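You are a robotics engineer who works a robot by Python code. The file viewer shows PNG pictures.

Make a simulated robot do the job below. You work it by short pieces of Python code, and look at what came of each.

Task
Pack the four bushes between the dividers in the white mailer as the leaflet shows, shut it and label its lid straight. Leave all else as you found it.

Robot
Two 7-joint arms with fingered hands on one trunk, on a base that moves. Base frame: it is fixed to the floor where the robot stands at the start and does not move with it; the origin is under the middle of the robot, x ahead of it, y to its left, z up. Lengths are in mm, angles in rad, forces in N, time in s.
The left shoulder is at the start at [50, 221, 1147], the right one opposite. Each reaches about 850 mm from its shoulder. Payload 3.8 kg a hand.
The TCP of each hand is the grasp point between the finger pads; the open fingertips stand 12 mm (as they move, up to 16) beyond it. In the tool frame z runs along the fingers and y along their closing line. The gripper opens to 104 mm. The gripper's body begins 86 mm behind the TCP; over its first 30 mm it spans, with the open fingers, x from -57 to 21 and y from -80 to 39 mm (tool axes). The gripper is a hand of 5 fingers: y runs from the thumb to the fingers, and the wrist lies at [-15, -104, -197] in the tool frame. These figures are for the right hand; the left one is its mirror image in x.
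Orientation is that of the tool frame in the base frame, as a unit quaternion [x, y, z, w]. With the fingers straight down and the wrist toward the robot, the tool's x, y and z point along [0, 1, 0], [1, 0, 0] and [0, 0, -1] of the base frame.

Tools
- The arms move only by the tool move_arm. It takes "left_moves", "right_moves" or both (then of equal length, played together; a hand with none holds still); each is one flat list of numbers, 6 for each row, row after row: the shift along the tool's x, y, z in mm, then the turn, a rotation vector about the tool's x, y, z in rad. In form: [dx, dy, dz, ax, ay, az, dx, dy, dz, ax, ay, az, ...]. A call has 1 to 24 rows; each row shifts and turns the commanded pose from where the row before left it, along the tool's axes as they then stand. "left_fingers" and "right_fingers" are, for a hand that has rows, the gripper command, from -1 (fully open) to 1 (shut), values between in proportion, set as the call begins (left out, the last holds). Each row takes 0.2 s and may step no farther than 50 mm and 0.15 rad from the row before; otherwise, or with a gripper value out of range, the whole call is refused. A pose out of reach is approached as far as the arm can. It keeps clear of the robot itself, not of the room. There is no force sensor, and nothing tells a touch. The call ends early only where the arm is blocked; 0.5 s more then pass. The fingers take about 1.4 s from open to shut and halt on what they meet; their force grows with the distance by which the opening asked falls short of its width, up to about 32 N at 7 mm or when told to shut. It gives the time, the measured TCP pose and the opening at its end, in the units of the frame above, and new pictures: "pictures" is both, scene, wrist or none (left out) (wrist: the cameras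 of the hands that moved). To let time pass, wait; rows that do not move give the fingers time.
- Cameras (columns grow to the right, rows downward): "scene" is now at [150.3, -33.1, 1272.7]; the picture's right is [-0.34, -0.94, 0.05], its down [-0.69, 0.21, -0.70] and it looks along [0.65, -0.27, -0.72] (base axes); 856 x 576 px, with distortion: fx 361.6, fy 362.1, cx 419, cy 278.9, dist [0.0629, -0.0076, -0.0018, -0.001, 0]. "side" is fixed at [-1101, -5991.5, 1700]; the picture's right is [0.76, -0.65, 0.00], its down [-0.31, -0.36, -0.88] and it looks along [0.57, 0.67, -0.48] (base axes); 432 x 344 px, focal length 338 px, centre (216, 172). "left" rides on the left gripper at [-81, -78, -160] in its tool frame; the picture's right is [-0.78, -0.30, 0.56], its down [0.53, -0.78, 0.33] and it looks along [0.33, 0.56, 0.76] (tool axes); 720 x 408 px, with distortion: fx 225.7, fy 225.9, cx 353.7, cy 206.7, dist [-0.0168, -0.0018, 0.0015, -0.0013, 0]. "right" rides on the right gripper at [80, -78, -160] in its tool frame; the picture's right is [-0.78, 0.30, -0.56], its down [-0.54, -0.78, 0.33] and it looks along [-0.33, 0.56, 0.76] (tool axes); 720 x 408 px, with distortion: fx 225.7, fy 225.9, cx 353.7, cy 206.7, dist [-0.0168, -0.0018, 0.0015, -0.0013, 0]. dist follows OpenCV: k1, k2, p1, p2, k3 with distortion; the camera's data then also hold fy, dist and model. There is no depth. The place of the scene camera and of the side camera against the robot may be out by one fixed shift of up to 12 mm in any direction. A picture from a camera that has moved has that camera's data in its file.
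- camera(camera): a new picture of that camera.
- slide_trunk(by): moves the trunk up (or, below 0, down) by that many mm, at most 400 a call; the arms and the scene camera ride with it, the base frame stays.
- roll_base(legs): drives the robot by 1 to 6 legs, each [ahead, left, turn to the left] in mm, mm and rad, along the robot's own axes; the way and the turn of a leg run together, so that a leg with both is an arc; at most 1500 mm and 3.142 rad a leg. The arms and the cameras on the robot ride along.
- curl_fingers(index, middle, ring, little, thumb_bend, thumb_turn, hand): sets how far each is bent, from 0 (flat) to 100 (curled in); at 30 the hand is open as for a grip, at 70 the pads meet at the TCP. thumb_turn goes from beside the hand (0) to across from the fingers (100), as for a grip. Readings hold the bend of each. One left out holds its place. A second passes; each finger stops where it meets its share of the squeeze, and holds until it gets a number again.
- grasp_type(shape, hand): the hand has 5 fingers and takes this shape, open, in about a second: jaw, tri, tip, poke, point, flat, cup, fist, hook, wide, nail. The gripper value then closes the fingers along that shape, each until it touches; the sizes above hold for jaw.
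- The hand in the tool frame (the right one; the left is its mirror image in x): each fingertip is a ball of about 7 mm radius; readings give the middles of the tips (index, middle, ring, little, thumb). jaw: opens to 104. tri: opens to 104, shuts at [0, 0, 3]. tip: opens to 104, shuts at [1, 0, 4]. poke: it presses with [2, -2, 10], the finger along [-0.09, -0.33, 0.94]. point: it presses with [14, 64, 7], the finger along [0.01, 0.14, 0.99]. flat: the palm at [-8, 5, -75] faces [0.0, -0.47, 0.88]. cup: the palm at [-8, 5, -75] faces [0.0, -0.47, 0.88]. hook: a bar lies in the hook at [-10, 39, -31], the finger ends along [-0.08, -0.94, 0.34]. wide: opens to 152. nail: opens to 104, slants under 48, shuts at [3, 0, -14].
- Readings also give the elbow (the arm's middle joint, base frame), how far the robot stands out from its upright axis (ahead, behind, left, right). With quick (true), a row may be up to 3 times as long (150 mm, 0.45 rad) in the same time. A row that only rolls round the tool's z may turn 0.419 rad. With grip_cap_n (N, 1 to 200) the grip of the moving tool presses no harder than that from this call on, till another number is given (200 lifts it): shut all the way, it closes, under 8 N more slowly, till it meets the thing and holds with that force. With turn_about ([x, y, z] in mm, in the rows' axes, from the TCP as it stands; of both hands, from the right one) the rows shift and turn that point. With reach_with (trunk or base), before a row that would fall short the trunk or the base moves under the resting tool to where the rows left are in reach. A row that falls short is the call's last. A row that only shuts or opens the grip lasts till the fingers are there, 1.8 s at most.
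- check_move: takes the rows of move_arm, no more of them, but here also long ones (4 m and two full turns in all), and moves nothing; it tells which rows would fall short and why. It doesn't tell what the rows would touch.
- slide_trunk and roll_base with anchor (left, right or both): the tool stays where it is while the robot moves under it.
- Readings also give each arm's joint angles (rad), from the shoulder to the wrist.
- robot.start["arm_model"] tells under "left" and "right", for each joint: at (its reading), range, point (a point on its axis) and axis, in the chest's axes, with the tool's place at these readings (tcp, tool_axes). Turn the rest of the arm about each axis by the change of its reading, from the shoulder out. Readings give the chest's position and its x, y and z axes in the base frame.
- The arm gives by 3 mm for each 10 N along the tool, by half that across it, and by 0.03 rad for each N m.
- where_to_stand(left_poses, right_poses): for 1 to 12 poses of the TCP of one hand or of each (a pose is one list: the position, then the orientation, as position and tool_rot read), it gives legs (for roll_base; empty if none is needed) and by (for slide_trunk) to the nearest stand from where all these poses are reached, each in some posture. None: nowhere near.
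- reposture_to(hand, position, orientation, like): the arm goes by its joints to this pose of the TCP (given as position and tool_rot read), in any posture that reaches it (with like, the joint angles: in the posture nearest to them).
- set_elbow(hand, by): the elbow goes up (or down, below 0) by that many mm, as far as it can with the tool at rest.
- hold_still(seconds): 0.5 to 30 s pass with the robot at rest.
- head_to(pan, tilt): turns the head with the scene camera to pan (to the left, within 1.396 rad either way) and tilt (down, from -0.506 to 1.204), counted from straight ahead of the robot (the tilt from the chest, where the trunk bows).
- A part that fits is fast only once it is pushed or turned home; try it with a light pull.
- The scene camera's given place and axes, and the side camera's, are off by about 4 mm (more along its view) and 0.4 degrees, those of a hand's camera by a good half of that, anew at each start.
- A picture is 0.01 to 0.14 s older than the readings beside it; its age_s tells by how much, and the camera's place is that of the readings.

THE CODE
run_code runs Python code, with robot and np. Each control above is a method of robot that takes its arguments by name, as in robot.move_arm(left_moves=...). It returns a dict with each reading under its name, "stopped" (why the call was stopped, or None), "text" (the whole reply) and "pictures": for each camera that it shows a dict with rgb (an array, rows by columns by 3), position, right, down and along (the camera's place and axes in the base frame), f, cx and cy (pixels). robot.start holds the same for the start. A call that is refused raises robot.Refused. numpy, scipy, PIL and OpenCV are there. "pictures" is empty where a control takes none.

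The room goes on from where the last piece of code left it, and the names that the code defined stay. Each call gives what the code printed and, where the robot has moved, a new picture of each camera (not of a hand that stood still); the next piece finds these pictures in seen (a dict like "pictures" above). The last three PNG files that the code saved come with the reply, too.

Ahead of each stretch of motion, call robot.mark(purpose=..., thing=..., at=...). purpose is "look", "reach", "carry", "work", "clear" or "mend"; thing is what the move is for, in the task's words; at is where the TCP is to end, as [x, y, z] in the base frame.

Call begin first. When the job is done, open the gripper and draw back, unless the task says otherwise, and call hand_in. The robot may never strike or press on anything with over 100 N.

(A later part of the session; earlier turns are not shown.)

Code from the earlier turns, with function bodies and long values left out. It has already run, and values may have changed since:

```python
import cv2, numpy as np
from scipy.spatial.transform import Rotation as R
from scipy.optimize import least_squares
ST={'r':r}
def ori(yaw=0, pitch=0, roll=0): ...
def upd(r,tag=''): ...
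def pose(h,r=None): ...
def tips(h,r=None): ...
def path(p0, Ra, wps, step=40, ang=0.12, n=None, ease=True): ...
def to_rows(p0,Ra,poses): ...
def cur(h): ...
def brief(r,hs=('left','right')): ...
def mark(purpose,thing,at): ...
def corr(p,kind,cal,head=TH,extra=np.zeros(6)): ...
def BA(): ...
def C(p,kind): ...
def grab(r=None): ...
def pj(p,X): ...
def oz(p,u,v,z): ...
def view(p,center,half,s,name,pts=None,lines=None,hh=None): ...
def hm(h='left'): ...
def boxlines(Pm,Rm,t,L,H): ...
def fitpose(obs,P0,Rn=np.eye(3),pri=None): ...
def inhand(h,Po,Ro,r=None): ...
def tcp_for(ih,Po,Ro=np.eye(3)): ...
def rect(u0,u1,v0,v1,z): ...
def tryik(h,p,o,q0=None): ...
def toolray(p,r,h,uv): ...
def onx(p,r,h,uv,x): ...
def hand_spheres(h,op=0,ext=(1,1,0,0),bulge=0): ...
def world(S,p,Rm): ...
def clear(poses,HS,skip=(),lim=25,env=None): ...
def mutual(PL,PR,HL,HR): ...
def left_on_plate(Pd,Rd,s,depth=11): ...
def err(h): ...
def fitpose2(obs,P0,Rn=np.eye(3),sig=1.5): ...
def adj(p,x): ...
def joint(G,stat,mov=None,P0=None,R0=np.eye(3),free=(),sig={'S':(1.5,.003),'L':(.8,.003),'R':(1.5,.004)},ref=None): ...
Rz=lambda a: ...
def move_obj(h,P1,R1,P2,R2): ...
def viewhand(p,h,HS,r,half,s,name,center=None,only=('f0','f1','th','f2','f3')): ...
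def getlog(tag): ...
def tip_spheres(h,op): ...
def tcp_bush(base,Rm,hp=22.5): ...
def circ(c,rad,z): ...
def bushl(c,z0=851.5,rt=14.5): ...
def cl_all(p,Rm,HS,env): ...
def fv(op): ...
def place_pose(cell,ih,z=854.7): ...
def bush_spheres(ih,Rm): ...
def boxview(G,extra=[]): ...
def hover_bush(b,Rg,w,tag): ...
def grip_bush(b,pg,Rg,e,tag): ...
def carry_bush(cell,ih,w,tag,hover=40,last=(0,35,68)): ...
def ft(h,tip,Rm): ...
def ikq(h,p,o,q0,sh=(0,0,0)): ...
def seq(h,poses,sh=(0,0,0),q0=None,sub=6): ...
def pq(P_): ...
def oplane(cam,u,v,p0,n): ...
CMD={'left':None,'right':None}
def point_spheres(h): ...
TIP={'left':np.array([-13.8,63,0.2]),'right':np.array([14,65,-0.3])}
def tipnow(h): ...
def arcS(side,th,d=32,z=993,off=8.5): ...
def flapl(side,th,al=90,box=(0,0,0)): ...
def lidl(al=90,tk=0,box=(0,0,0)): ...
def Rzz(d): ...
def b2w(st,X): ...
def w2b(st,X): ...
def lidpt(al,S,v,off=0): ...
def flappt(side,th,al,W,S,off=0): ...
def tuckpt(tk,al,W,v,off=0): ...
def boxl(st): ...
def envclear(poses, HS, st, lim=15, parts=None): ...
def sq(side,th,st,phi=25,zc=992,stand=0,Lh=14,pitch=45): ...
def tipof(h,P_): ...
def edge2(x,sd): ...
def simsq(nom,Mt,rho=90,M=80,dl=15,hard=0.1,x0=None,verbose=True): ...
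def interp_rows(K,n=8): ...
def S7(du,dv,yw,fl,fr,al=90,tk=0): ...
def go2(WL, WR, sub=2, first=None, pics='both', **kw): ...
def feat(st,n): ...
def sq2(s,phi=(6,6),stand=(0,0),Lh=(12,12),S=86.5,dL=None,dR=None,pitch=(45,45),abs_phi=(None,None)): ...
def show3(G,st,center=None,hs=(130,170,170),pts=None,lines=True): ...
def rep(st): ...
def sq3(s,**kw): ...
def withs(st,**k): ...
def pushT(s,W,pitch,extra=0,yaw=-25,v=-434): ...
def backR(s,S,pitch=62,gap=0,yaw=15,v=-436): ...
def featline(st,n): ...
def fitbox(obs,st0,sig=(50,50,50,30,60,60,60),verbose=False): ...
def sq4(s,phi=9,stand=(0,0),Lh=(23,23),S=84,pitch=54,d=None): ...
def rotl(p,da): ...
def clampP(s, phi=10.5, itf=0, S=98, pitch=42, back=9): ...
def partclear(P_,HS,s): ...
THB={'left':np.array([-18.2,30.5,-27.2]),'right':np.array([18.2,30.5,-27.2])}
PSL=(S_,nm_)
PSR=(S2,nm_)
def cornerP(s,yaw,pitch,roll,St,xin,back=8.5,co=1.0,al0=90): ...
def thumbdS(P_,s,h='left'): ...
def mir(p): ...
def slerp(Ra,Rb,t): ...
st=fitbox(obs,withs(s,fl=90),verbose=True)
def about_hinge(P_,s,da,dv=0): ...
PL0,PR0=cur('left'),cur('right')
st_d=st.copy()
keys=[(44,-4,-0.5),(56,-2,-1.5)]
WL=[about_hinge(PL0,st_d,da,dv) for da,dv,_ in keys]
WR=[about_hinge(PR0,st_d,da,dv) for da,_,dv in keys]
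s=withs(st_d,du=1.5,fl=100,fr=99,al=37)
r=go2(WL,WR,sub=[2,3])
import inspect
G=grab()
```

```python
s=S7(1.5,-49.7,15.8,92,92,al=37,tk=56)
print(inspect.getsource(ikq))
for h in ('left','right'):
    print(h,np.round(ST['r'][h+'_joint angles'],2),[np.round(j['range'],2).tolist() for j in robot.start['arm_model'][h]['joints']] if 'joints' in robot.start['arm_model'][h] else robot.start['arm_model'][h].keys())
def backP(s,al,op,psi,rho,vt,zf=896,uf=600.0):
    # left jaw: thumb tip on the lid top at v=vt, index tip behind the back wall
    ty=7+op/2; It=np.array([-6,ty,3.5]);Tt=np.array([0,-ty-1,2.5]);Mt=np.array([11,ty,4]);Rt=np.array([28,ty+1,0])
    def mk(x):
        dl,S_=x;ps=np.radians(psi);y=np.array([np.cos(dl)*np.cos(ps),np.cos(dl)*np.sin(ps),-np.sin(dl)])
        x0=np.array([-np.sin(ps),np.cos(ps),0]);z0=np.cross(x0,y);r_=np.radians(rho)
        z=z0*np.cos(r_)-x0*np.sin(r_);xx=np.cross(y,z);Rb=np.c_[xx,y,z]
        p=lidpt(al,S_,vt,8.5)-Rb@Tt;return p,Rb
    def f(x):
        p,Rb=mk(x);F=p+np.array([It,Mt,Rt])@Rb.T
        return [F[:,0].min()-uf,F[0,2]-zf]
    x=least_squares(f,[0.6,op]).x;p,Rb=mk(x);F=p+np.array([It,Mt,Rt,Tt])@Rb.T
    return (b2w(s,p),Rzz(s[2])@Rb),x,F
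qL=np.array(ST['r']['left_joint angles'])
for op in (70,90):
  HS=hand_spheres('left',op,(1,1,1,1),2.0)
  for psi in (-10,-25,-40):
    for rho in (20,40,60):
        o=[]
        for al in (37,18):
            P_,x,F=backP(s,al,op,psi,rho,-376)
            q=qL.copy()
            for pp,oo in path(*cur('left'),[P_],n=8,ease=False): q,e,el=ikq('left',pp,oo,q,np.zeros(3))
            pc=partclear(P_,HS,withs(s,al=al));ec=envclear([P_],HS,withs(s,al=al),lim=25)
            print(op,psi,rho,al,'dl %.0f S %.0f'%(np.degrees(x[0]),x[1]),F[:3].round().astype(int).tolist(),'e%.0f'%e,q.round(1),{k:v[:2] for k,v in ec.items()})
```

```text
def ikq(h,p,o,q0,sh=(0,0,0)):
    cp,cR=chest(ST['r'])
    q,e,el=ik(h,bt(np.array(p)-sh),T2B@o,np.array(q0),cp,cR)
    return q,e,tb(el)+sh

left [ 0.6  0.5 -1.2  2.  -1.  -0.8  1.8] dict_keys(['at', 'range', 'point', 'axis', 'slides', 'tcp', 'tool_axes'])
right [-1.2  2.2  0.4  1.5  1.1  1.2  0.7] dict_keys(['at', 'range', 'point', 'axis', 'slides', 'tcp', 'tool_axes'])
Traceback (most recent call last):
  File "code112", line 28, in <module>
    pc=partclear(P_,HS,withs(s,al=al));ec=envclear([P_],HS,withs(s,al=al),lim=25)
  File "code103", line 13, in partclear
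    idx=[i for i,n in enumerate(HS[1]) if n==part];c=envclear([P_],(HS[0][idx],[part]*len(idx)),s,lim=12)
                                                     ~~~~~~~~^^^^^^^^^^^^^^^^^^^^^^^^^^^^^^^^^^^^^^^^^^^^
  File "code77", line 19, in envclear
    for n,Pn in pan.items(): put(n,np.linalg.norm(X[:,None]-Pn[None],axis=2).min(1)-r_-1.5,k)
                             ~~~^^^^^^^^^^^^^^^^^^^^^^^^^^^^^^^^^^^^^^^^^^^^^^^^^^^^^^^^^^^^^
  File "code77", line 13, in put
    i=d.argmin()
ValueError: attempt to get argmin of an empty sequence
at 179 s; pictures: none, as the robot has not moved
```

```python
print(np.round(robot.start['arm_model']['left']['range'],2).tolist());print(np.round(robot.start['arm_model']['right']['range'],2).tolist())
for op in (70,90):
  HS=hand_spheres('left',op,(1,1,1,1),2.0)
  for psi in (-10,-25,-40):
    for rho in (20,40,60):
        o=[]
        for al in (37,18):
            P_,x,F=backP(s,al,op,psi,rho,-376)
            q=qL.copy()
            for pp,oo in path(*cur('left'),[P_],n=8,ease=False): q,e,el=ikq('left',pp,oo,q,np.zeros(3))
            ec=envclear([P_],HS,withs(s,al=al),lim=20)
            print(op,psi,rho,al,'dl %.0f S %.0f'%(np.degrees(x[0]),x[1]),F[:3].round().astype(int).tolist(),'e%.0f'%e,q.round(1),{k:v[:2] for k,v in ec.items()})
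```

```text
[[-1.15, 2.97], [-0.4, 2.57], [-2.57, 2.57], [0.03, 2.51], [-2.86, 2.86], [-2.01, 2.01], [-3.0, 3.0]]
[[-1.15, 2.97], [-0.4, 2.57], [-2.57, 2.57], [0.03, 2.51], [-2.86, 2.86], [-2.01, 2.01], [-3.0, 3.0]]
70 -10 20 37 dl 44 S 69 [[602, -393, 896], [600, -376, 891], [602, -359, 889]] e0 [ 1.4 -0.1 -0.8  0.7  1.  -1.7  1. ] {'lid': (-0.4, 'th'), 'flapL': (11.5, 'f2'), 'box': (-0.7, 'f2')}
70 -10 20 18 dl 28 S 71 [[600, -395, 896], [600, -379, 890], [603, -362, 888]] e0 [ 1.2  0.  -0.8  1.2  0.8 -1.6  1.1] {'lid': (-0.4, 'th'), 'flapL': (10.7, 'f2'), 'box': (0.2, 'f0')}
70 -10 40 37 dl 43 S 65 [[607, -392, 896], [602, -378, 888], [600, -362, 881]] e0 [ 1.2  0.1 -0.8  1.2  1.1 -1.5  1.3] {'lid': (-0.4, 'th'), 'flapL': (11.5, 'th'), 'box': (-2.3, 'f2')}
70 -10 40 18 dl 29 S 68 [[603, -394, 896], [600, -381, 886], [600, -365, 879]] e0 [ 1.1  0.2 -0.8  1.4  0.9 -1.4  1.3] {'lid': (-0.2, 'th'), 'flapL': (11.2, 'th'), 'box': (-2.2, 'f2'), 'table': (19.5, 'f2')}
70 -10 60 37 dl 41 S 60 [[614, -391, 896], [605, -382, 885], [600, -369, 875]] e0 [ 1.   0.3 -0.8  1.4  1.1 -1.2  1.5] {'lid': (-0.3, 'th'), 'flapL': (8.7, 'th'), 'box': (-1.5, 'f2'), 'table': (15.1, 'f3')}
70 -10 60 18 dl 29 S 63 [[609, -393, 896], [603, -384, 883], [600, -371, 871]] e0 [ 1.   0.4 -0.9  1.6  1.  -1.   1.5] {'lid': (-0.1, 'th'), 'flapL': (8.2, 'th'), 'box': (-1.6, 'f2'), 'table': (11.4, 'f3')}
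70 -25 20 37 dl 42 S 66 [[600, -409, 896], [603, -392, 891], [610, -376, 889]] e1 [ 1.6 -0.3 -0.9  0.2  1.1 -1.6  0.5] {'lid': (-0.4, 'th'), 'flapL': (11.9, 'th'), 'box': (-0.4, 'f0')}
70 -25 20 18 dl 27 S 64 [[600, -414, 896], [604, -398, 890], [611, -382, 888]] e0 [ 1.3 -0.  -0.9  1.   1.  -1.5  0.8] {'lid': (-0.4, 'th'), 'flapL': (11.9, 'th'), 'box': (-0.5, 'f0')}
70 -25 40 37 dl 43 S 65 [[602, -408, 896], [600, -393, 888], [602, -377, 881]] e0 [ 1.3  0.  -0.9  0.8  1.3 -1.5  0.9] {'lid': (-0.4, 'th'), 'flapL': (12.1, 'th'), 'box': (-0.7, 'f2')}
70 -25 40 18 dl 28 S 64 [[600, -413, 896], [601, -399, 886], [605, -384, 879]] e0 [ 1.2  0.2 -0.9  1.2  1.2 -1.3  1. ] {'lid': (-0.4, 'th'), 'flapL': (11.8, 'th'), 'box': (-0.1, 'f0'), 'table': (19.4, 'f2')}
70 -25 60 37 dl 41 S 61 [[607, -408, 896], [602, -396, 885], [600, -382, 875]] e0 [ 1.1  0.2 -0.9  1.1  1.4 -1.2  1.1] {'lid': (-0.3, 'th'), 'flapL': (10.1, 'th'), 'box': (-2.4, 'f2'), 'table': (15.1, 'f3')}
70 -25 60 18 dl 29 S 62 [[603, -412, 896], [600, -402, 883], [600, -389, 871]] e0 [ 1.1  0.3 -1.   1.3  1.4 -1.   1.1] {'lid': (0.1, 'th'), 'flapL': (9.5, 'th'), 'box': (-2.2, 'f2'), 'table': (11.3, 'f3')}
70 -40 20 37 dl 37 S 57 [[600, -425, 896], [607, -410, 891], [618, -396, 889]] e10 [ 1.6 -0.3 -1.   0.2  1.3 -1.5  0.3] {'lid': (-0.3, 'th'), 'flapL': (11.9, 'th'), 'box': (-0.9, 'f0'), 'leaflet': (19.9, 'f3')}
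70 -40 20 18 dl 24 S 53 [[600, -431, 896], [608, -417, 890], [619, -404, 888]] e0 [ 1.4 -0.  -1.1  0.8  1.2 -1.4  0.5] {'lid': (-0.2, 'th'), 'flapL': (11.9, 'th'), 'box': (-1.0, 'f0')}
70 -40 40 37 dl 39 S 57 [[600, -424, 896], [603, -410, 887], [610, -395, 880]] e0 [ 1.6 -0.2 -0.9  0.2  1.4 -1.5  0.4] {'lid': (-0.1, 'th'), 'flapL': (12.0, 'th'), 'box': (-0.4, 'f0'), 'leaflet': (18.1, 'f3')}
70 -40 40 18 dl 26 S 53 [[600, -430, 896], [604, -417, 886], [613, -404, 878]] e0 [ 1.3  0.1 -1.   0.9  1.4 -1.3  0.6] {'lid': (-0.3, 'th'), 'flapL': (12.1, 'th'), 'box': (-0.6, 'f0'), 'table': (19.0, 'f2')}
70 -40 60 37 dl 39 S 56 [[602, -423, 896], [600, -411, 884], [602, -397, 874]] e0 [ 1.3  0.1 -0.9  0.7  1.6 -1.3  0.7] {'lid': (-0.2, 'th'), 'flapL': (11.3, 'th'), 'box': (-1.1, 'f2'), 'table': (14.4, 'f3'), 'leaflet': (19.0, 'f3')}
70 -40 60 18 dl 27 S 54 [[600, -429, 896], [600, -418, 883], [604, -406, 871]] e0 [ 1.2  0.2 -1.   1.   1.7 -1.1  0.7] {'lid': (-0.3, 'th'), 'flapL': (10.3, 'th'), 'box': (-0.0, 'f0'), 'table': (10.9, 'f3'), 'leaflet': (17.4, 'f3')}
90 -10 20 37 dl 42 S 89 [[601, -395, 896], [600, -379, 891], [602, -362, 889]] e0 [ 1.3 -0.1 -0.8  0.8  1.  -1.7  1. ] {'lid': (-0.4, 'th'), 'flapL': (12.0, 'th'), 'box': (-0.6, 'f2')}
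90 -10 20 18 dl 26 S 91 [[600, -398, 896], [600, -382, 890], [603, -365, 888]] e0 [ 1.2  0.  -0.8  1.3  0.8 -1.6  1.2] {'lid': (-0.4, 'th'), 'flapL': (12.0, 'th'), 'box': (-0.0, 'f0')}
90 -10 40 37 dl 42 S 85 [[607, -395, 896], [602, -381, 888], [600, -365, 881]] e0 [ 1.1  0.1 -0.8  1.2  1.1 -1.5  1.3] {'lid': (-0.4, 'th'), 'flapL': (11.5, 'th'), 'box': (-2.3, 'f2')}
90 -10 40 18 dl 27 S 88 [[603, -398, 896], [600, -384, 886], [600, -368, 878]] e0 [ 1.   0.2 -0.8  1.5  0.9 -1.4  1.4] {'lid': (-0.3, 'th'), 'flapL': (11.1, 'th'), 'box': (-2.1, 'f2'), 'table': (19.2, 'f2')}
90 -10 60 37 dl 41 S 80 [[614, -394, 896], [605, -385, 885], [600, -371, 874]] e0 [ 1.   0.3 -0.8  1.5  1.1 -1.2  1.5] {'lid': (-0.3, 'th'), 'flapL': (8.6, 'th'), 'box': (-1.5, 'f2'), 'table': (14.8, 'f3')}
90 -10 60 18 dl 27 S 84 [[608, -396, 896], [603, -387, 883], [600, -375, 871]] e0 [ 0.9  0.4 -0.9  1.6  1.  -1.   1.6] {'lid': (-0.2, 'th'), 'flapL': (8.0, 'th'), 'box': (-1.6, 'f2'), 'table': (10.9, 'f3')}
90 -25 20 37 dl 40 S 84 [[600, -416, 896], [603, -400, 891], [610, -384, 889]] e0 [ 1.5 -0.2 -0.9  0.5  1.1 -1.6  0.7] {'lid': (-0.5, 'th'), 'flapL': (11.9, 'th'), 'box': (-0.4, 'f0')}
90 -25 20 18 dl 25 S 83 [[600, -422, 896], [604, -406, 890], [612, -391, 888]] e0 [ 1.3  0.  -0.9  1.1  1.  -1.5  0.9] {'lid': (-0.1, 'th'), 'flapL': (11.9, 'th'), 'box': (-0.5, 'f0')}
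90 -25 40 37 dl 41 S 84 [[601, -415, 896], [600, -400, 887], [603, -384, 881]] e0 [ 1.3  0.  -0.9  0.9  1.2 -1.5  1. ] {'lid': (-0.3, 'th'), 'flapL': (12.0, 'th'), 'box': (-0.5, 'f2')}
90 -25 40 18 dl 26 S 83 [[600, -421, 896], [601, -408, 886], [605, -392, 878]] e0 [ 1.2  0.2 -1.   1.3  1.2 -1.3  1. ] {'lid': (-0.2, 'th'), 'flapL': (11.9, 'th'), 'box': (-0.1, 'f0'), 'table': (19.0, 'f2')}
90 -25 60 37 dl 40 S 80 [[607, -415, 896], [602, -403, 885], [600, -389, 874]] e0 [ 1.1  0.2 -0.9  1.2  1.4 -1.2  1.2] {'lid': (-0.3, 'th'), 'flapL': (10.2, 'th'), 'box': (-2.4, 'f2'), 'table': (14.7, 'f3')}
90 -25 60 18 dl 26 S 81 [[603, -420, 896], [600, -410, 883], [601, -397, 871]] e0 [ 1.1  0.4 -1.   1.4  1.4 -0.9  1.1] {'lid': (-0.2, 'th'), 'flapL': (9.4, 'th'), 'box': (-1.8, 'f2'), 'table': (10.8, 'f3')}
90 -40 20 37 dl 36 S 74 [[600, -436, 896], [607, -421, 891], [618, -408, 889]] e6 [ 1.6 -0.4 -0.9  0.2  1.2 -1.5  0.3] {'lid': (-0.3, 'th'), 'flapL': (11.9, 'th'), 'box': (-0.9, 'f0')}
90 -40 20 18 dl 22 S 69 [[600, -443, 896], [608, -430, 890], [620, -416, 888]] e0 [ 1.4 -0.  -1.1  0.9  1.2 -1.4  0.6] {'lid': (-0.4, 'th'), 'flapL': (11.9, 'th'), 'box': (-1.0, 'f0')}
90 -40 40 37 dl 37 S 74 [[600, -435, 896], [603, -421, 887], [610, -406, 880]] e0 [ 1.5 -0.1 -0.9  0.5  1.4 -1.5  0.5] {'lid': (-0.4, 'th'), 'flapL': (12.0, 'th'), 'box': (-0.4, 'f0')}
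90 -40 40 18 dl 23 S 69 [[600, -443, 896], [605, -430, 886], [613, -417, 878]] e0 [ 1.3  0.1 -1.1  1.   1.4 -1.2  0.6] {'lid': (-0.4, 'th'), 'flapL': (12.1, 'th'), 'box': (-0.6, 'f0'), 'table': (18.6, 'f2')}
90 -40 60 37 dl 38 S 73 [[602, -434, 896], [600, -422, 884], [602, -409, 873]] e0 [ 1.3  0.1 -0.9  0.8  1.6 -1.3  0.7] {'lid': (-0.2, 'th'), 'flapL': (11.4, 'th'), 'box': (-0.9, 'f2'), 'table': (13.9, 'f3')}
90 -40 60 18 dl 24 S 70 [[600, -442, 896], [600, -431, 882], [605, -420, 870]] e0 [ 1.2  0.2 -1.1  1.1  1.7 -1.   0.7] {'lid': (-0.3, 'th'), 'flapL': (10.5, 'th'), 'box': (-0.1, 'f0'), 'table': (10.3, 'f3'), 'leaflet': (18.2, 'f3')}
at 179 s; pictures: none, as the robot has not moved
```

```python
HJ=hand_spheres('left',92,(1,1,1,1),2.0);HJo=hand_spheres('left',104,(1,1,1,1),2.0)
PB,x,F=backP(s,37,92,-25,48,-378);print(F.round(1),np.degrees(x[0]),x[1])
Rs=Rzz(s[2]);nl=Rs@np.array([np.sin(np.radians(37)),0,np.cos(np.radians(37))]);ev=Rs@np.array([0,1,0.]);eu=Rs@np.array([1,0,0.]);ez=np.array([0,0,1.])
pre=(PB[0]-PB[1][:,2]*42+nl*14,PB[1])
pL,RL=cur('left');tL=tipof('left',(pL,RL))
k1=ft('left',tL+ev*14+nl*5,RL)
Rm=slerp(RL,PB[1],0.2);k2=ft('left',tL+ev*42+nl*16,Rm)
WL=[k1,k2,pre]
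PLs=path(pL,RL,WL,step=35,ang=0.13)
print(len(PLs),np.degrees(R.from_matrix(RL.T@PB[1]).magnitude()))
for i,P_ in enumerate(PLs): print(i,w2b(s,tipof('left',P_)).round(),{k:v[:2] for k,v in envclear([P_],PSL,s,lim=25).items()})
print('jaw at pre',envclear([pre],HJo,s,lim=30))
pR,RR=cur('right');tR=tipof('right',(pR,RR));wr=pR+RR@np.array([-15,-104,-197])-tR
ax=np.cross(wr,ez);ax/=np.linalg.norm(ax)
RR2=Rzz(5)@R.from_rotvec(ax*np.radians(3)).as_matrix()@RR;kR=ft('right',tR-nl*0.7,RR2)
for P_ in ((pR,RR),kR): print('R thumb',w2b(s,P_[0]+P_[1]@THB['right']).round(1),'wrist',(P_[0]+P_[1]@np.array([-15,-104,-197])).round(),partclear(P_,PSR,s),envclear([P_],PSR,s,lim=25).get('table'))
print('mutual',mutual(PLs,[kR]*len(PLs),PSL,PSR),mutual([PB],[kR],HJ,PSR))
rowsL=to_rows(pL,RL,PLs+[PB]);print(robot.check_move(left_moves=rowsL)['text'][:600])
def pushP(s,al,tk,W,v,Rb,off=8.5): return ft('right',b2w(s,tuckpt(tk,al,W,v,off)),Rzz(s[2])@Rb)
for yw,pt,ro in ((0,30,0),(15,30,0),(15,20,0),(25,30,0),(25,20,-15),(15,40,0)):
    Rb=ori(yw,pt,ro);q=np.array(ST['r']['right_joint angles']);p0,Ra=kR;o=[]
    for al,tk,W in ((37,56,36),(25,106,29),(18,106,29)):
        P_=pushP(s,al,tk,W,-428,Rb)
        for pp,oo in path(p0,Ra,[P_],n=8,ease=False): q,e,el=ikq('right',pp,oo,q,np.zeros(3))
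        p0,Ra=P_;PLk=backP(s,al,92,-25,48,-378)[0]
        print(yw,pt,ro,al,'e%.0f'%e,q.round(1),el.round(),partclear(P_,PSR,withs(s,al=al,tk=tk)),mutual([PLk],[P_],HJ,PSR)[:3])
```

```text
[[ 603.  -417.6  896. ]
 [ 600.  -404.   886.2]
 [ 600.9 -388.6  878. ]
 [ 529.4 -378.   963.1]] 40.82221375108547 84.39661030655854
15 100.69640257273167
0 [ 540. -357.  964.] {'lid': (6.7, 'tip'), 'flapL': (6.7, 'tip'), 'box': (21.0, 'th')}
1 [ 543. -342.  968.] {'lid': (17.1, 'tip'), 'flapL': (17.5, 'tip')}
2 [ 543. -333.  971.] {'lid': (24.9, 'tip')}
3 [ 547. -332.  971.] {}
4 [ 553. -333.  970.] {}
5 [ 560. -335.  968.] {}
6 [ 567. -338.  965.] {}
7 [ 575. -342.  961.] {}
8 [ 584. -347.  957.] {}
9 [ 594. -353.  953.] {}
10 [ 605. -361.  948.] {}
11 [ 617. -371.  942.] {}
12 [ 630. -383.  937.] {}
13 [ 645. -398.  931.] {}
14 [ 652. -405.  928.] {'leaflet': (24.4, 'f0')}
jaw at pre {'leaflet': (22.6, 'f3', 0)}
R thumb [ 500.8 -520.3  945.9] wrist [ 432. -769.  912.] {'tip-lid': 0.5, 'tip-flapR': 6.6, 'f0-lid': -2.3, 'f0-flapR': -2.1, 'th-flapR': 0.9, 'th-box': 10.7} (-1.1, 'wrist', 0)
R thumb [ 501.9 -523.7  947.4] wrist [ 451. -781.  925.] {'tip-lid': -0.2, 'tip-flapR': 6.3, 'f0-lid': -0.9, 'f0-flapR': -0.8, 'th-flapR': 4.1} (11.8, 'wrist', 0)
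mutual (128.6, 'tip', 'tip', 0) (107.1, 'th', 'tip', 0)
every row is in reach
left fingertips at the last pose, as now bent (base frame): [[711.0, -266.0, 896.0], [665.0, -213.0, 957.0], [656.0, -199.0, 954.0], [651.0, -189.0, 949.0], [699.0, -250.0, 933.0]]
0 30 0 37 e39 [ 0.   1.9 -0.4  2.5  2.8  0.5 -1.1] [  81. -832. 1226.] {'tip-tuck': 0.1, 'f0-tuck': 6.8} (76.2, 'th', 'tip')
0 30 0 25 e15 [-0.5  1.6  0.   2.5  2.8  0.7 -1.5] [  75. -843. 1140.] {'tip-tuck': 0.0, 'f0-tuck': 5.1} (60.8, 'th', 'tip')
0 30 0 18 e8 [-1.1  1.6  0.6  2.5  2.8  0.7 -1.4] [  77. -842. 1134.] {'tip-tuck': 0.0, 'tip-box': 3.1, 'f0-tuck': 4.5, 'f0-box': 9.3} (60.6, 'th', 'tip')
15 30 0 37 e2 [ 0.5  1.9 -0.8  2.5  2.7  0.2 -1.2] [  42. -837. 1217.] {'tip-tuck': 0.1, 'f0-tuck': 6.8} (76.1, 'th', 'tip')
15 30 0 25 e0 [ 0.4  1.7 -0.8  2.4  2.7  0.3 -1.3] [  60. -843. 1171.] {'tip-tuck': 0.0, 'f0-tuck': 5.1} (60.8, 'th', 'tip')
15 30 0 18 e0 [ 0.4  1.7 -0.9  2.4  2.6  0.3 -1.3] [  62. -844. 1161.] {'tip-tuck': 0.0, 'tip-box': 3.1, 'f0-tuck': 4.5, 'f0-box': 9.3} (60.5, 'th', 'tip')
15 20 0 37 e1 [ 0.   2.4 -0.3  2.5  2.4  0.3 -0.4] [  93. -765. 1345.] {'tip-tuck': 0.1, 'f0-tuck': 7.0} (76.1, 'th', 'tip')
15 20 0 25 e0 [-0.2  2.3 -0.2  2.4  2.4  0.4 -0.5] [ 142. -767. 1323.] {'tip-tuck': 0.0, 'f0-tuck': 4.2} (60.8, 'th', 'tip')
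15 20 0 18 e0 [-0.3  2.3 -0.2  2.4  2.4  0.5 -0.5] [ 153. -770. 1312.] {'tip-tuck': 0.0, 'tip-box': 3.0, 'f0-lid': 11.8, 'f0-tuck': 3.4, 'f0-box': 9.7} (60.5, 'th', 'tip')
25 30 0 37 e0 [ 0.1  2.1 -0.4  2.4  1.5  0.3  0.1] [  81. -812. 1279.] {'tip-tuck': 0.1, 'f0-tuck': 6.8} (76.1, 'th', 'tip')
25 30 0 25 e0 [-0.1  1.9 -0.3  2.3  1.6  0.2 -0.1] [  90. -834. 1214.] {'tip-tuck': 0.0, 'f0-tuck': 4.8} (60.8, 'th', 'tip')
25 30 0 18 e0 [-0.2  1.8 -0.3  2.3  1.5  0.2 -0.2] [  88. -837. 1197.] {'tip-tuck': 0.0, 'tip-box': 3.1, 'f0-tuck': 4.2, 'f0-box': 9.2} (60.5, 'th', 'tip')
25 20 -15 37 e0 [ 0.5  1.8 -0.6  2.5  0.8 -0.3  0.5] [  43. -837. 1217.] {'tip-tuck': 0.1, 'f0-tuck': 6.9} (76.1, 'th', 'tip')
25 20 -15 25 e0 [ 0.5  1.7 -0.7  2.4  0.6 -0.3  0.5] [  61. -844. 1170.] {'tip-tuck': 0.0, 'f0-tuck': 4.5} (60.7, 'th', 'tip')
25 20 -15 18 e0 [ 0.5  1.7 -0.8  2.4  0.5 -0.3  0.6] [  62. -844. 1162.] {'tip-tuck': 0.0, 'tip-box': 3.0, 'f0-tuck': 3.8, 'f0-box': 9.6} (60.5, 'th', 'tip')
15 40 0 37 e0 [-0.1  2.1 -0.4  2.5  2.   0.7 -0.4] [ 103. -814. 1265.] {'tip-tuck': 0.2, 'f0-tuck': 6.5} (76.2, 'th', 'tip')
15 40 0 25 e0 [-0.4  1.8 -0.2  2.3  1.9  0.6 -0.6] [ 105. -835. 1197.] {'tip-tuck': 0.0, 'f0-tuck': 6.0} (60.8, 'th', 'tip')
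15 40 0 18 e0 [-0.5  1.8 -0.2  2.3  1.9  0.6 -0.6] [  97. -839. 1174.] {'tip-tuck': 0.0, 'tip-box': 3.1, 'f0-tuck': 5.4, 'f0-box': 8.8} (60.5, 'th', 'tip')
at 179 s; pictures: scene, side
```

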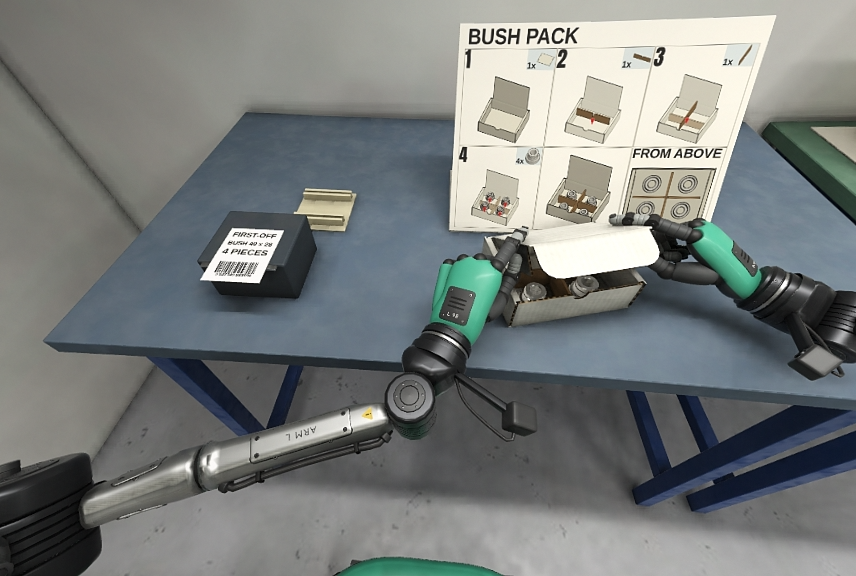

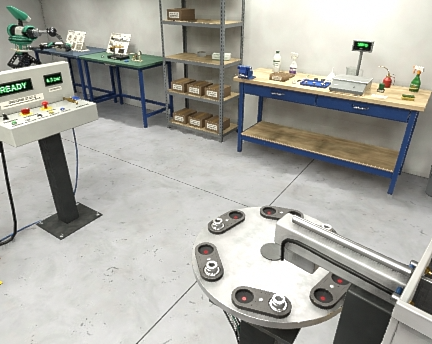

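```python
pre=(PB[0]+ez*30+ev*14+eu*12,PB[1])
WL=[k1,k2,pre]
PLs=path(pL,RL,WL,step=35,ang=0.13)
bad=[(i,{k:v[:2] for k,v in envclear([P_],PSL,s,lim=12).items()}) for i,P_ in enumerate(PLs)];print([b for b in bad if b[1]])
cj=envclear([pre],HJo,s,lim=30);print('jaw at pre',cj)
PRs=path(pR,RR,[kR],n=2,ease=False);PRs+=[PRs[-1]]*(len(PLs)-2)
ok=all(min([v[0] for v in b[1].values()]+[99])>5 for b in bad) and min(v[0] for v in cj.values())>8
print(ok)
def play(PL=None,PR=None,pics='both',**kw):
    a_={}
    if PL: a_['left_moves']=to_rows(*cur('left'),PL)
    if PR: a_['right_moves']=to_rows(*cur('right'),PR)
    if pics: a_['pictures']=pics
    r=robot.move_arm(**a_,**kw);upd(r,'')
    for h,P in (('left',PL),('right',PR)):
        if P: CMD[h]=None if r['stopped'] else P[-1]
    brief(r,[h for h,P in (('left',PL),('right',PR)) if P]);return r
if ok:
    mark('reach','white mailer: back wall and lid, to steady it',PB[0])
    r=play(PLs,PRs,pics=None,grip_cap_n=15)
    if not r['stopped']:
        r=upd(robot.grasp_type(shape='jaw',hand='left'))
    G=grab();show3(G,s,center=(540,-434,930),hs=(130,170,170))
    print(w2b(s,tips('left')).round(1),w2b(s,tips('right'))[[0,4]].round(1))
```

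```text
[(0, {'lid': (6.7, 'tip'), 'flapL': (6.7, 'tip')})]
jaw at pre {'lid': (14.1, 'f2', 0), 'flapL': (25.0, 'f2', 0), 'box': (14.1, 'f2', 0)}
True
left t 182.8 [ 565.3 -417.4  960.2] gap 96.0 bend [29.0, 100.0, 100.0, 100.0, 98.0, 87.0] elbow [ 322.  -86. 1050.] q [ 1.3  0.2 -0.9  1.1  1.4 -1.4  1.1]  err [0.1 0.3 1.2] 0.006
right t 182.8 [ 538.6 -577.3  903.8] gap 0.0 bend [29.0, 100.0, 100.0, 100.0, 98.0, 87.0] elbow [ 234. -776. 1175.] q [-1.1  2.2  0.3  1.4  1.1  1.3  0.8]  err [-1.8  0.1 -0.3] 0.005
a.png c2(431,109,4)
b.png c2(237,68,3)
c.png c2(134,23,3)
[[ 619.  -405.   923.8]
 [ 611.2 -389.4  918.7]
 [ 608.1 -373.4  911.3]
 [ 615.8 -352.9  911.4]
 [ 540.  -364.7  995.3]] [[ 533.8 -498.7  957.6]
 [ 500.6 -523.8  947.6]]
at 184 s; pictures: scene, right, left, side, a.png, b.png, c.png
```

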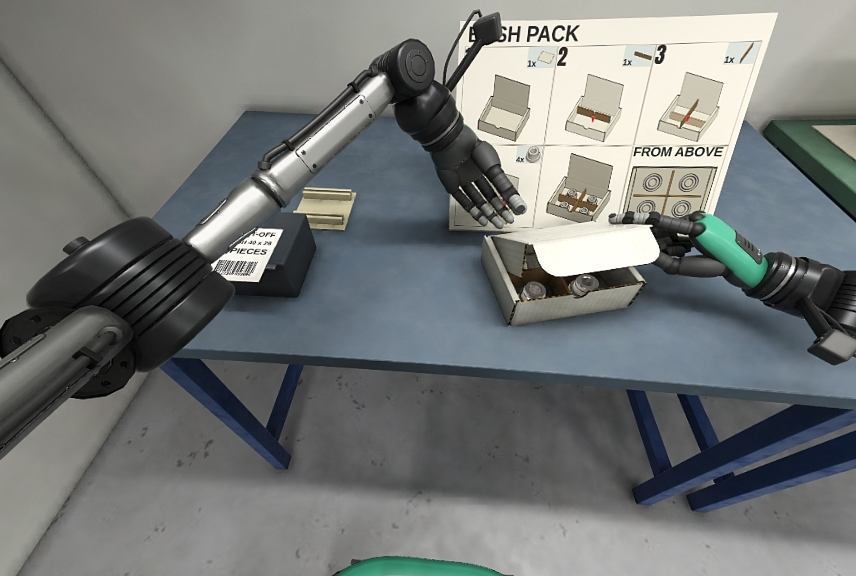

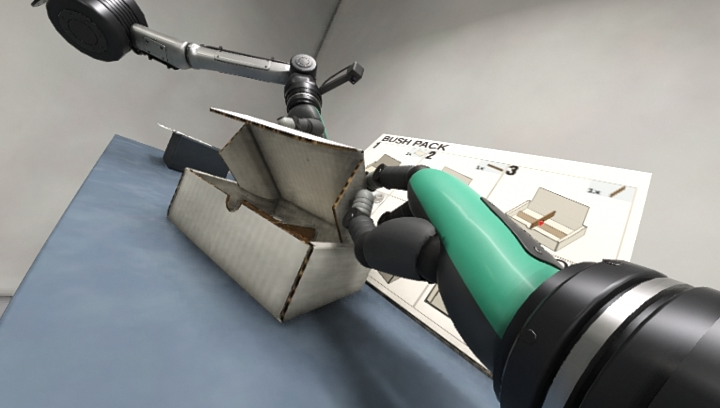

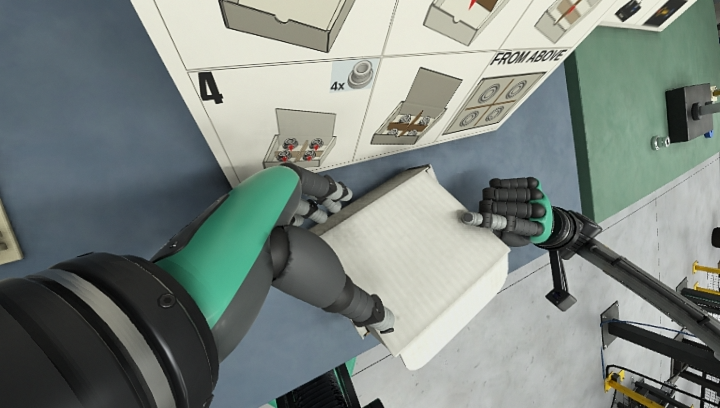

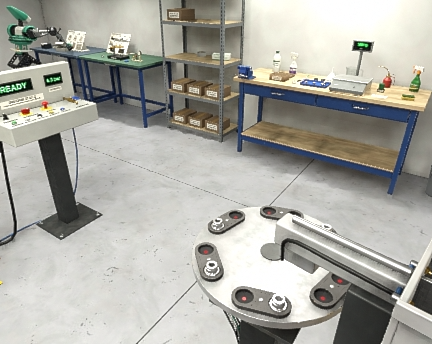

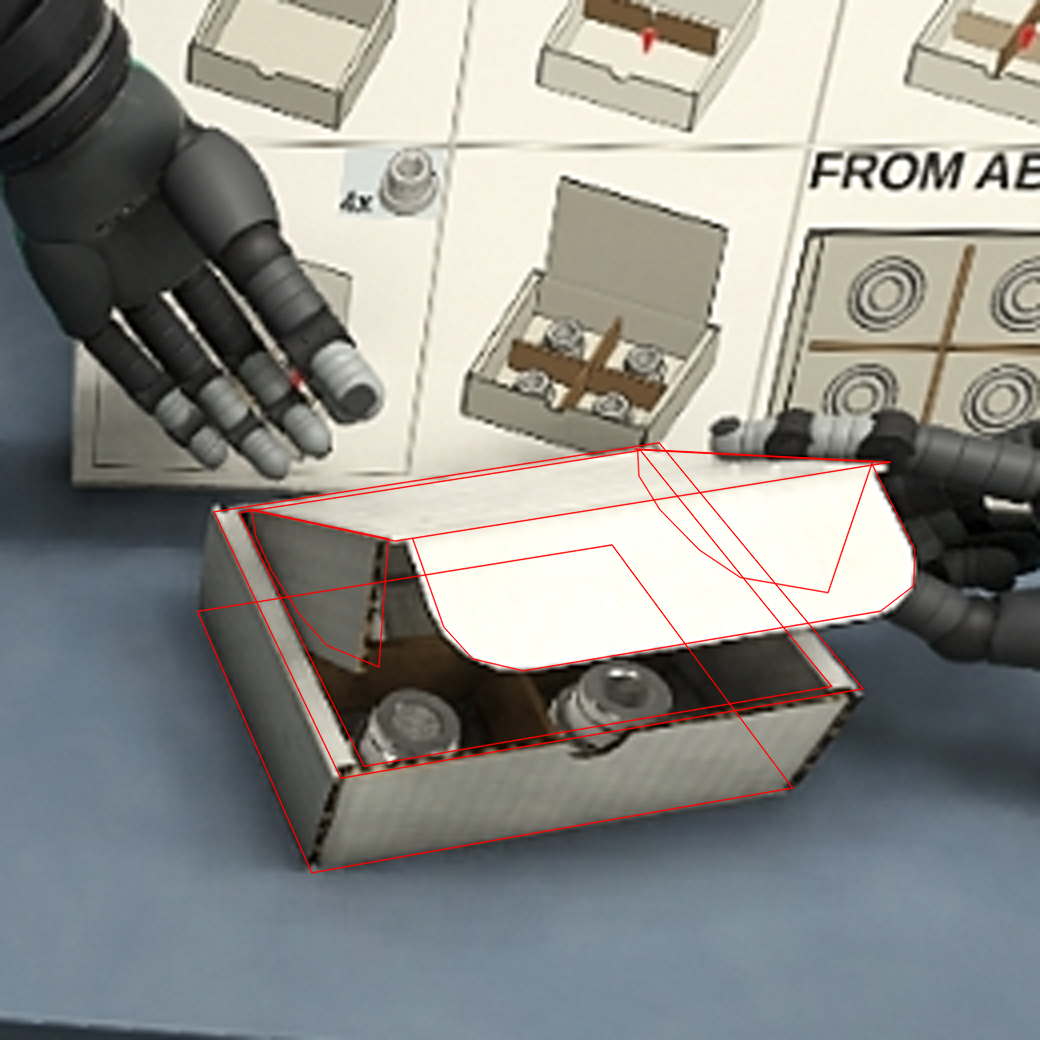

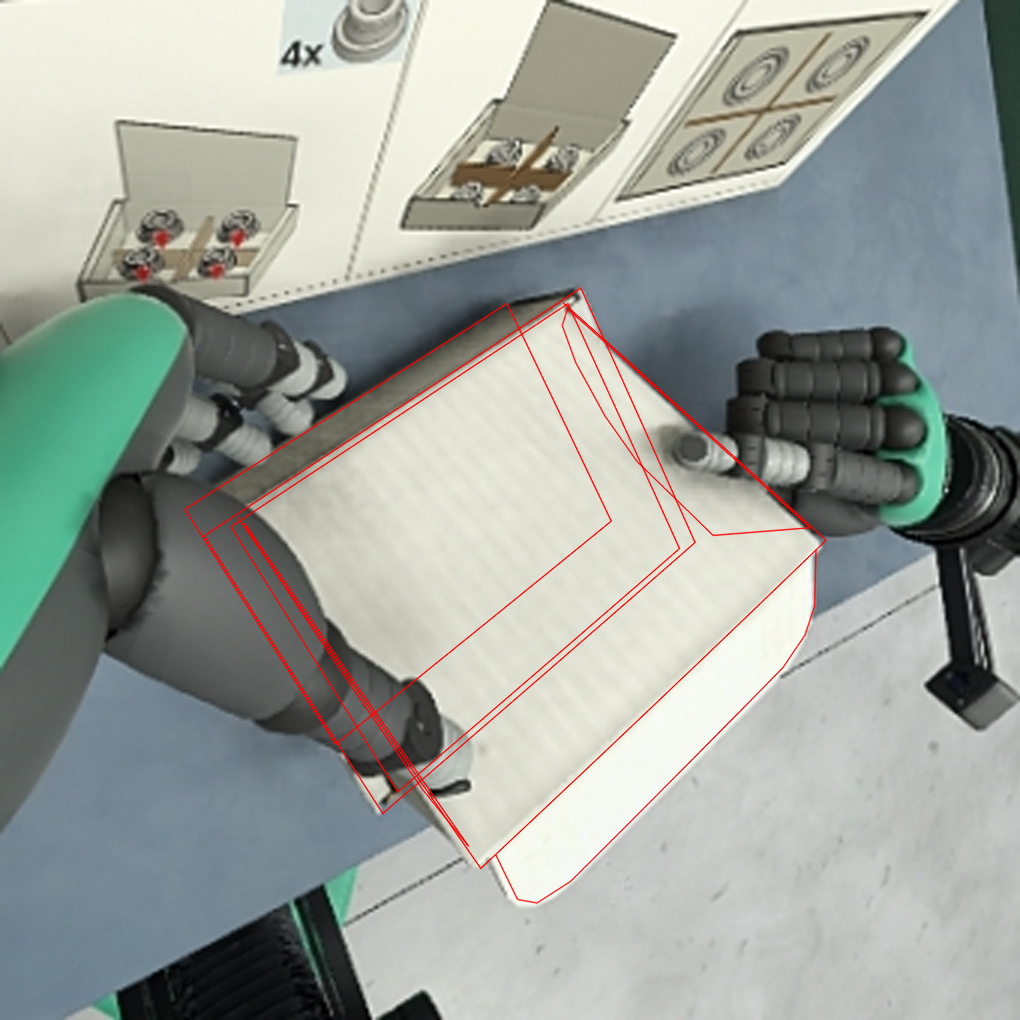

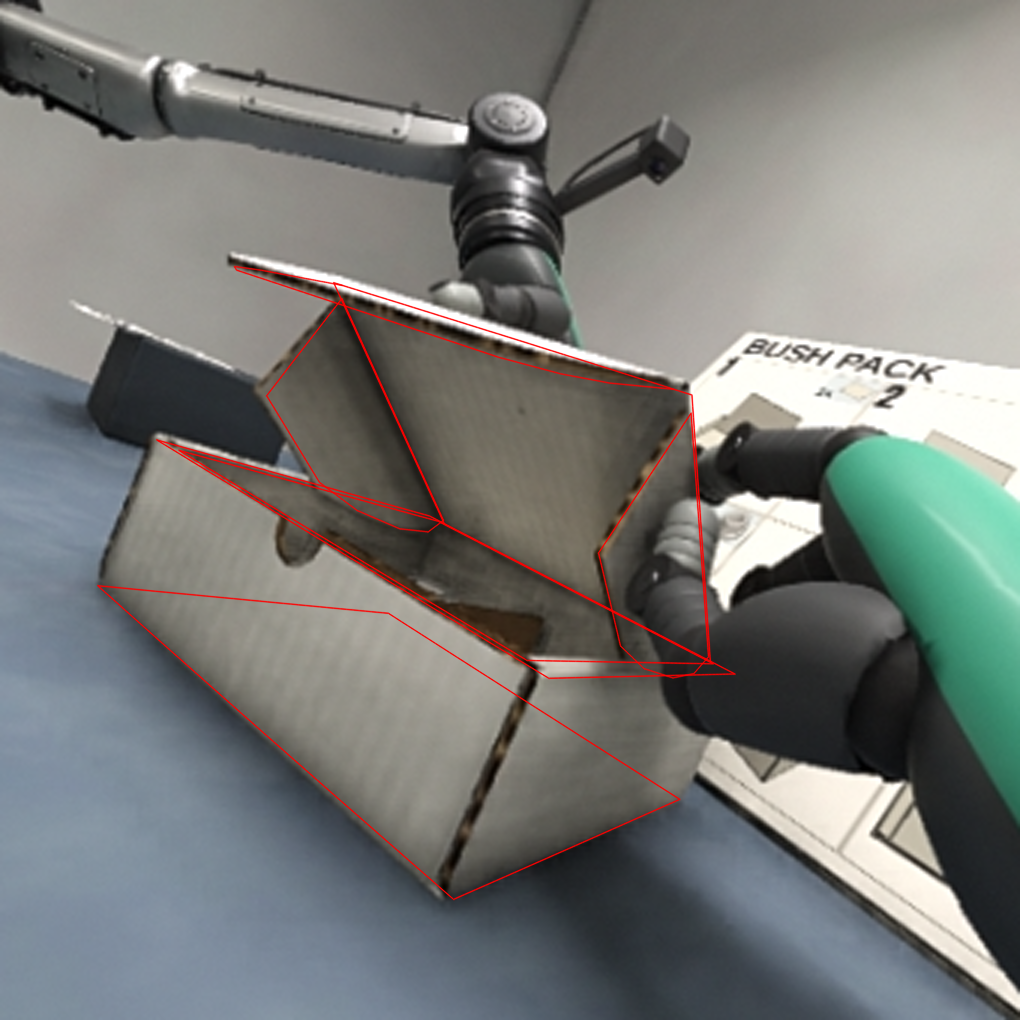

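```python
FT=np.array(ST['r']['left_fingertips']);print(FT,ST['r']['left_opening'] if 'left_opening' in ST['r'] else [k for k in ST['r'] if k.startswith('left')])
def backQ(s,al,psi=-25,rho=46,vt=-380,zf=896,uf=601.0,off=8.5):
    def mk(x):
        dl,S_=x;ps=np.radians(psi);y=np.array([np.cos(dl)*np.cos(ps),np.cos(dl)*np.sin(ps),-np.sin(dl)])
        x0=np.array([-np.sin(ps),np.cos(ps),0]);z0=np.cross(x0,y);r_=np.radians(rho)
        z=z0*np.cos(r_)-x0*np.sin(r_);xx=np.cross(y,z);Rb=np.c_[xx,y,z]
        p=lidpt(al,S_,vt,off)-Rb@FT[4];return p,Rb
    def f(x):
        p,Rb=mk(x);F=p+FT[:3]@Rb.T
        return [F[:,0].min()-uf,F[0,2]-zf]
    x=least_squares(f,[0.6,90]).x;p,Rb=mk(x);F=p+FT@Rb.T
    return (b2w(s,p),Rzz(s[2])@Rb),x,F
for al in (37,34,30,25,18,8):
    P_,x,F=backQ(s,al);print(al,np.degrees(x[0]).round(1),x[1].round(1),F.round().astype(int).tolist(),{k:v[:2] for k,v in envclear([P_],HJo,withs(s,al=al),lim=16).items()})
P37=backQ(s,37,uf=604,off=11)[0];P34=backQ(s,34,uf=601.5)[0]
PLs=path(*cur('left'),[P37],n=3,ease=False)+path(*P37,[P34],n=2,ease=False)
for P_ in PLs: print({k:v[:2] for k,v in envclear([P_],HJo,s,lim=16).items()})
```

```text
[[ -6.3  57.9   3.1]
 [ 10.5  50.9   3.6]
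 [ 28.1  48.5   1.8]
 [ 43.5  47.  -13.7]
 [ -1.5 -55.9   3.6]] ['left_position', 'left_tool_rot', 'left_finger_gap', 'left_shape', 'left_bend', 'left_fingertips', 'left_joint angles', 'left_elbow']
37 38.3 85.2 [[611, -421, 896], [603, -406, 891], [601, -390, 883], [609, -369, 884], [529, -380, 964]] {'lid': (0.1, 'th'), 'flapL': (12.8, 'th'), 'box': (7.5, 'f2')}
34 36.1 84.9 [[610, -422, 896], [603, -407, 890], [601, -391, 882], [609, -370, 883], [526, -380, 960]] {'lid': (0.2, 'th'), 'flapL': (12.7, 'th'), 'box': (7.7, 'f2')}
30 33.2 84.7 [[609, -424, 896], [603, -408, 889], [601, -392, 881], [609, -372, 882], [523, -380, 955]] {'lid': (0.3, 'th'), 'flapL': (12.6, 'th'), 'box': (8.0, 'f2')}
25 29.7 84.7 [[609, -425, 896], [602, -410, 889], [601, -394, 880], [609, -374, 880], [519, -380, 949]] {'lid': (0.3, 'th'), 'flapL': (12.4, 'th'), 'box': (8.3, 'f2')}
18 24.6 85.2 [[607, -427, 896], [602, -412, 888], [601, -397, 878], [609, -376, 879], [513, -380, 940]] {'lid': (0.3, 'th'), 'flapL': (12.1, 'th'), 'box': (7.9, 'f0'), 'table': (15.7, 'f2')}
8 17.2 86.4 [[606, -429, 896], [601, -414, 886], [602, -400, 876], [609, -379, 876], [507, -380, 926]] {'lid': (0.2, 'th'), 'flapL': (11.6, 'th'), 'box': (6.2, 'f0'), 'table': (14.7, 'f2')}
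{'lid': (15.1, 'f1'), 'box': (12.9, 'f2')}
{'lid': (12.2, 'th'), 'box': (11.7, 'f2')}
{'lid': (2.6, 'th'), 'flapL': (14.2, 'th'), 'box': (10.5, 'f2')}
{'lid': (-0.7, 'th'), 'flapL': (12.1, 'th'), 'box': (9.4, 'f2')}
{'lid': (-4.2, 'th'), 'flapL': (9.9, 'th'), 'box': (8.2, 'f2')}
at 184 s; pictures: none, as the robot has not moved
```

```python
c=robot.camera(camera='left');print([k for k in c]);print(c.get('left_fingertips'),c['text'][:600])
```

```text
['stopped', 'text', 'taken', 'pictures']
None taken
at 184 s; pictures: none, as the robot has not moved
```

```python
FN=np.array([[-6,59,3],[11,59,4],[28,60,0],[43,57,-19],[0,-60,2.]])
p_,R_=pose('left');G=grab()
view(G['L'],p_+R_@[10,20,0],80,6,'a.png',pts=p_+FN@R_.T)
view(G['S'],p_+R_@[10,20,0],50,10,'b.png',pts=p_+FN@R_.T)
```

```text
a.png c2(263,153,6)
b.png c2(460,165,10)
at 184 s; pictures: a.png, b.png
```

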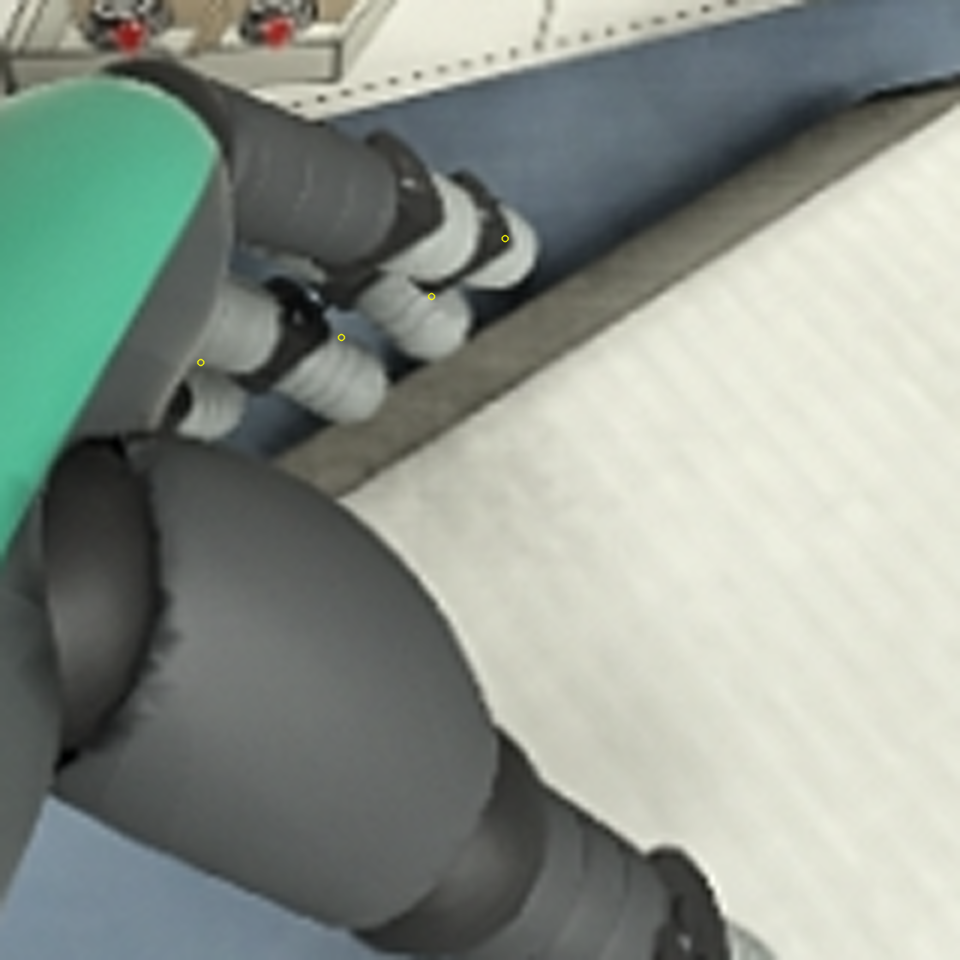

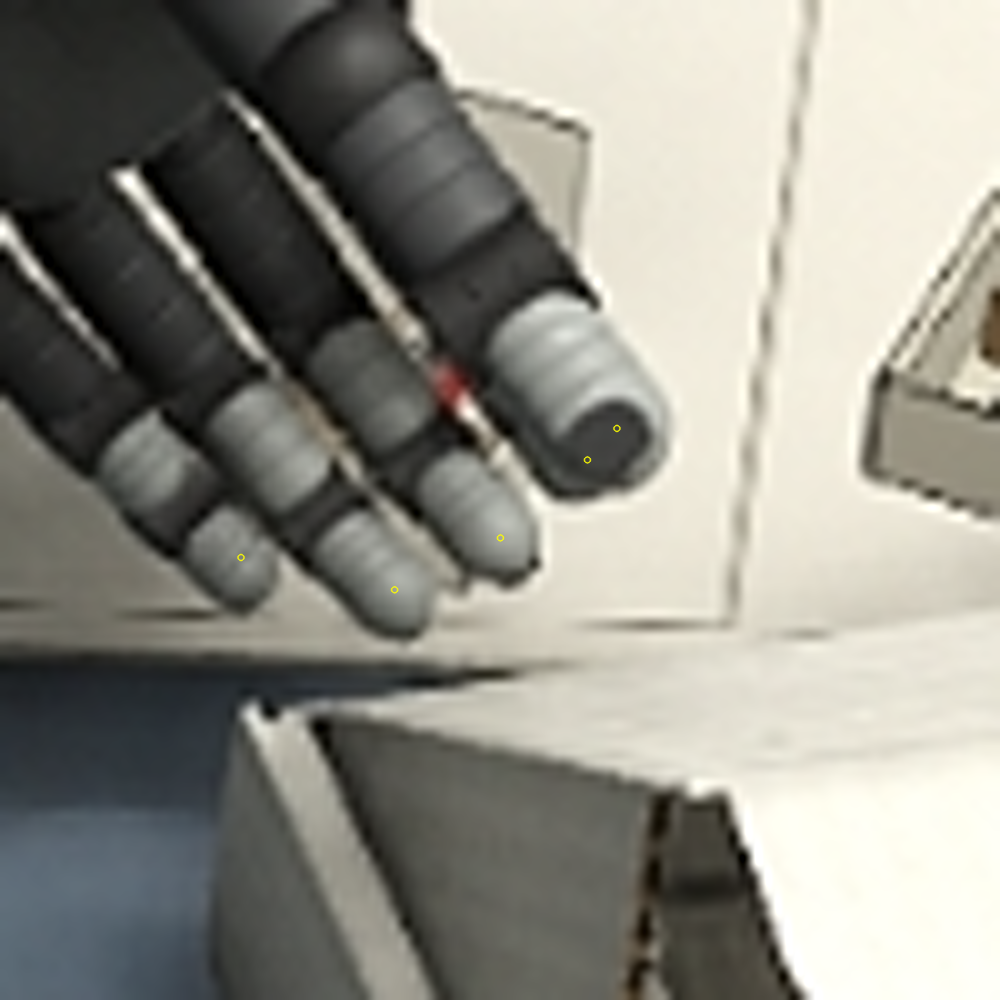

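```python
print(ST['r']['left_bend'],ST['r']['left_finger_gap'])
FT=np.array([[-6,55,3.3],[11,55,4],[28,56,0.5],[43,53,-17],[0,-56,2.5]])
P37=backQ(s,37,uf=606,off=12)[0];P34,x,F=backQ(s,34.5,uf=603);print(F.round())
PLs=path(*cur('left'),[P37],n=4,ease=True)+path(*P37,[P34],n=2,ease=False)
mark('reach','white mailer: back wall and lid, to steady it',P34[0])
r=play(PLs,None,left_fingers=fv(96),grip_cap_n=20)
print(np.array(r['left_fingertips']),w2b(s,tips('left')).round(1),w2b(s,tips('right'))[[0,4]].round(1))
G=grab(r);s=withs(s,al=34.5,fl=86,fr=88);show3(G,s,center=(540,-434,930),hs=(130,170,170))
```

```text
[30.0, 36.0, 38.0, 41.0, 33.0, 97.0] 95.4
[[ 605. -422.  896.]
 [ 603. -409.  886.]
 [ 604. -394.  878.]
 [ 613. -372.  881.]
 [ 526. -380.  961.]]
left t 185.6 [ 559.  -438.1  928. ] gap 97.3 bend [33.0, 33.0, 33.0, 34.0, 32.0, 97.0] elbow [ 315.  -93. 1032.] q [ 1.3  0.1 -0.9  1.1  1.3 -1.4  1.1]  err [ 1.3 -0.1 -0.1] 0.006
[[ -6.4  54.2   4.4]
 [ 11.6  55.    3.7]
 [ 27.2  54.6   0. ]
 [ 43.6  53.8 -18.1]
 [ -1.5 -55.9   3.6]] [[ 605.1 -423.4  895.9]
 [ 604.2 -408.6  885.5]
 [ 604.7 -394.1  878.9]
 [ 614.9 -371.8  879.9]
 [ 526.6 -382.2  961.3]] [[ 532.1 -498.7  955.3]
 [ 500.8 -523.7  947.2]]
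a.png c2(431,109,4)
b.png c2(236,68,3)
c.png c2(134,22,3)
at 186 s; pictures: scene, right, left, side, a.png, b.png, c.png
```

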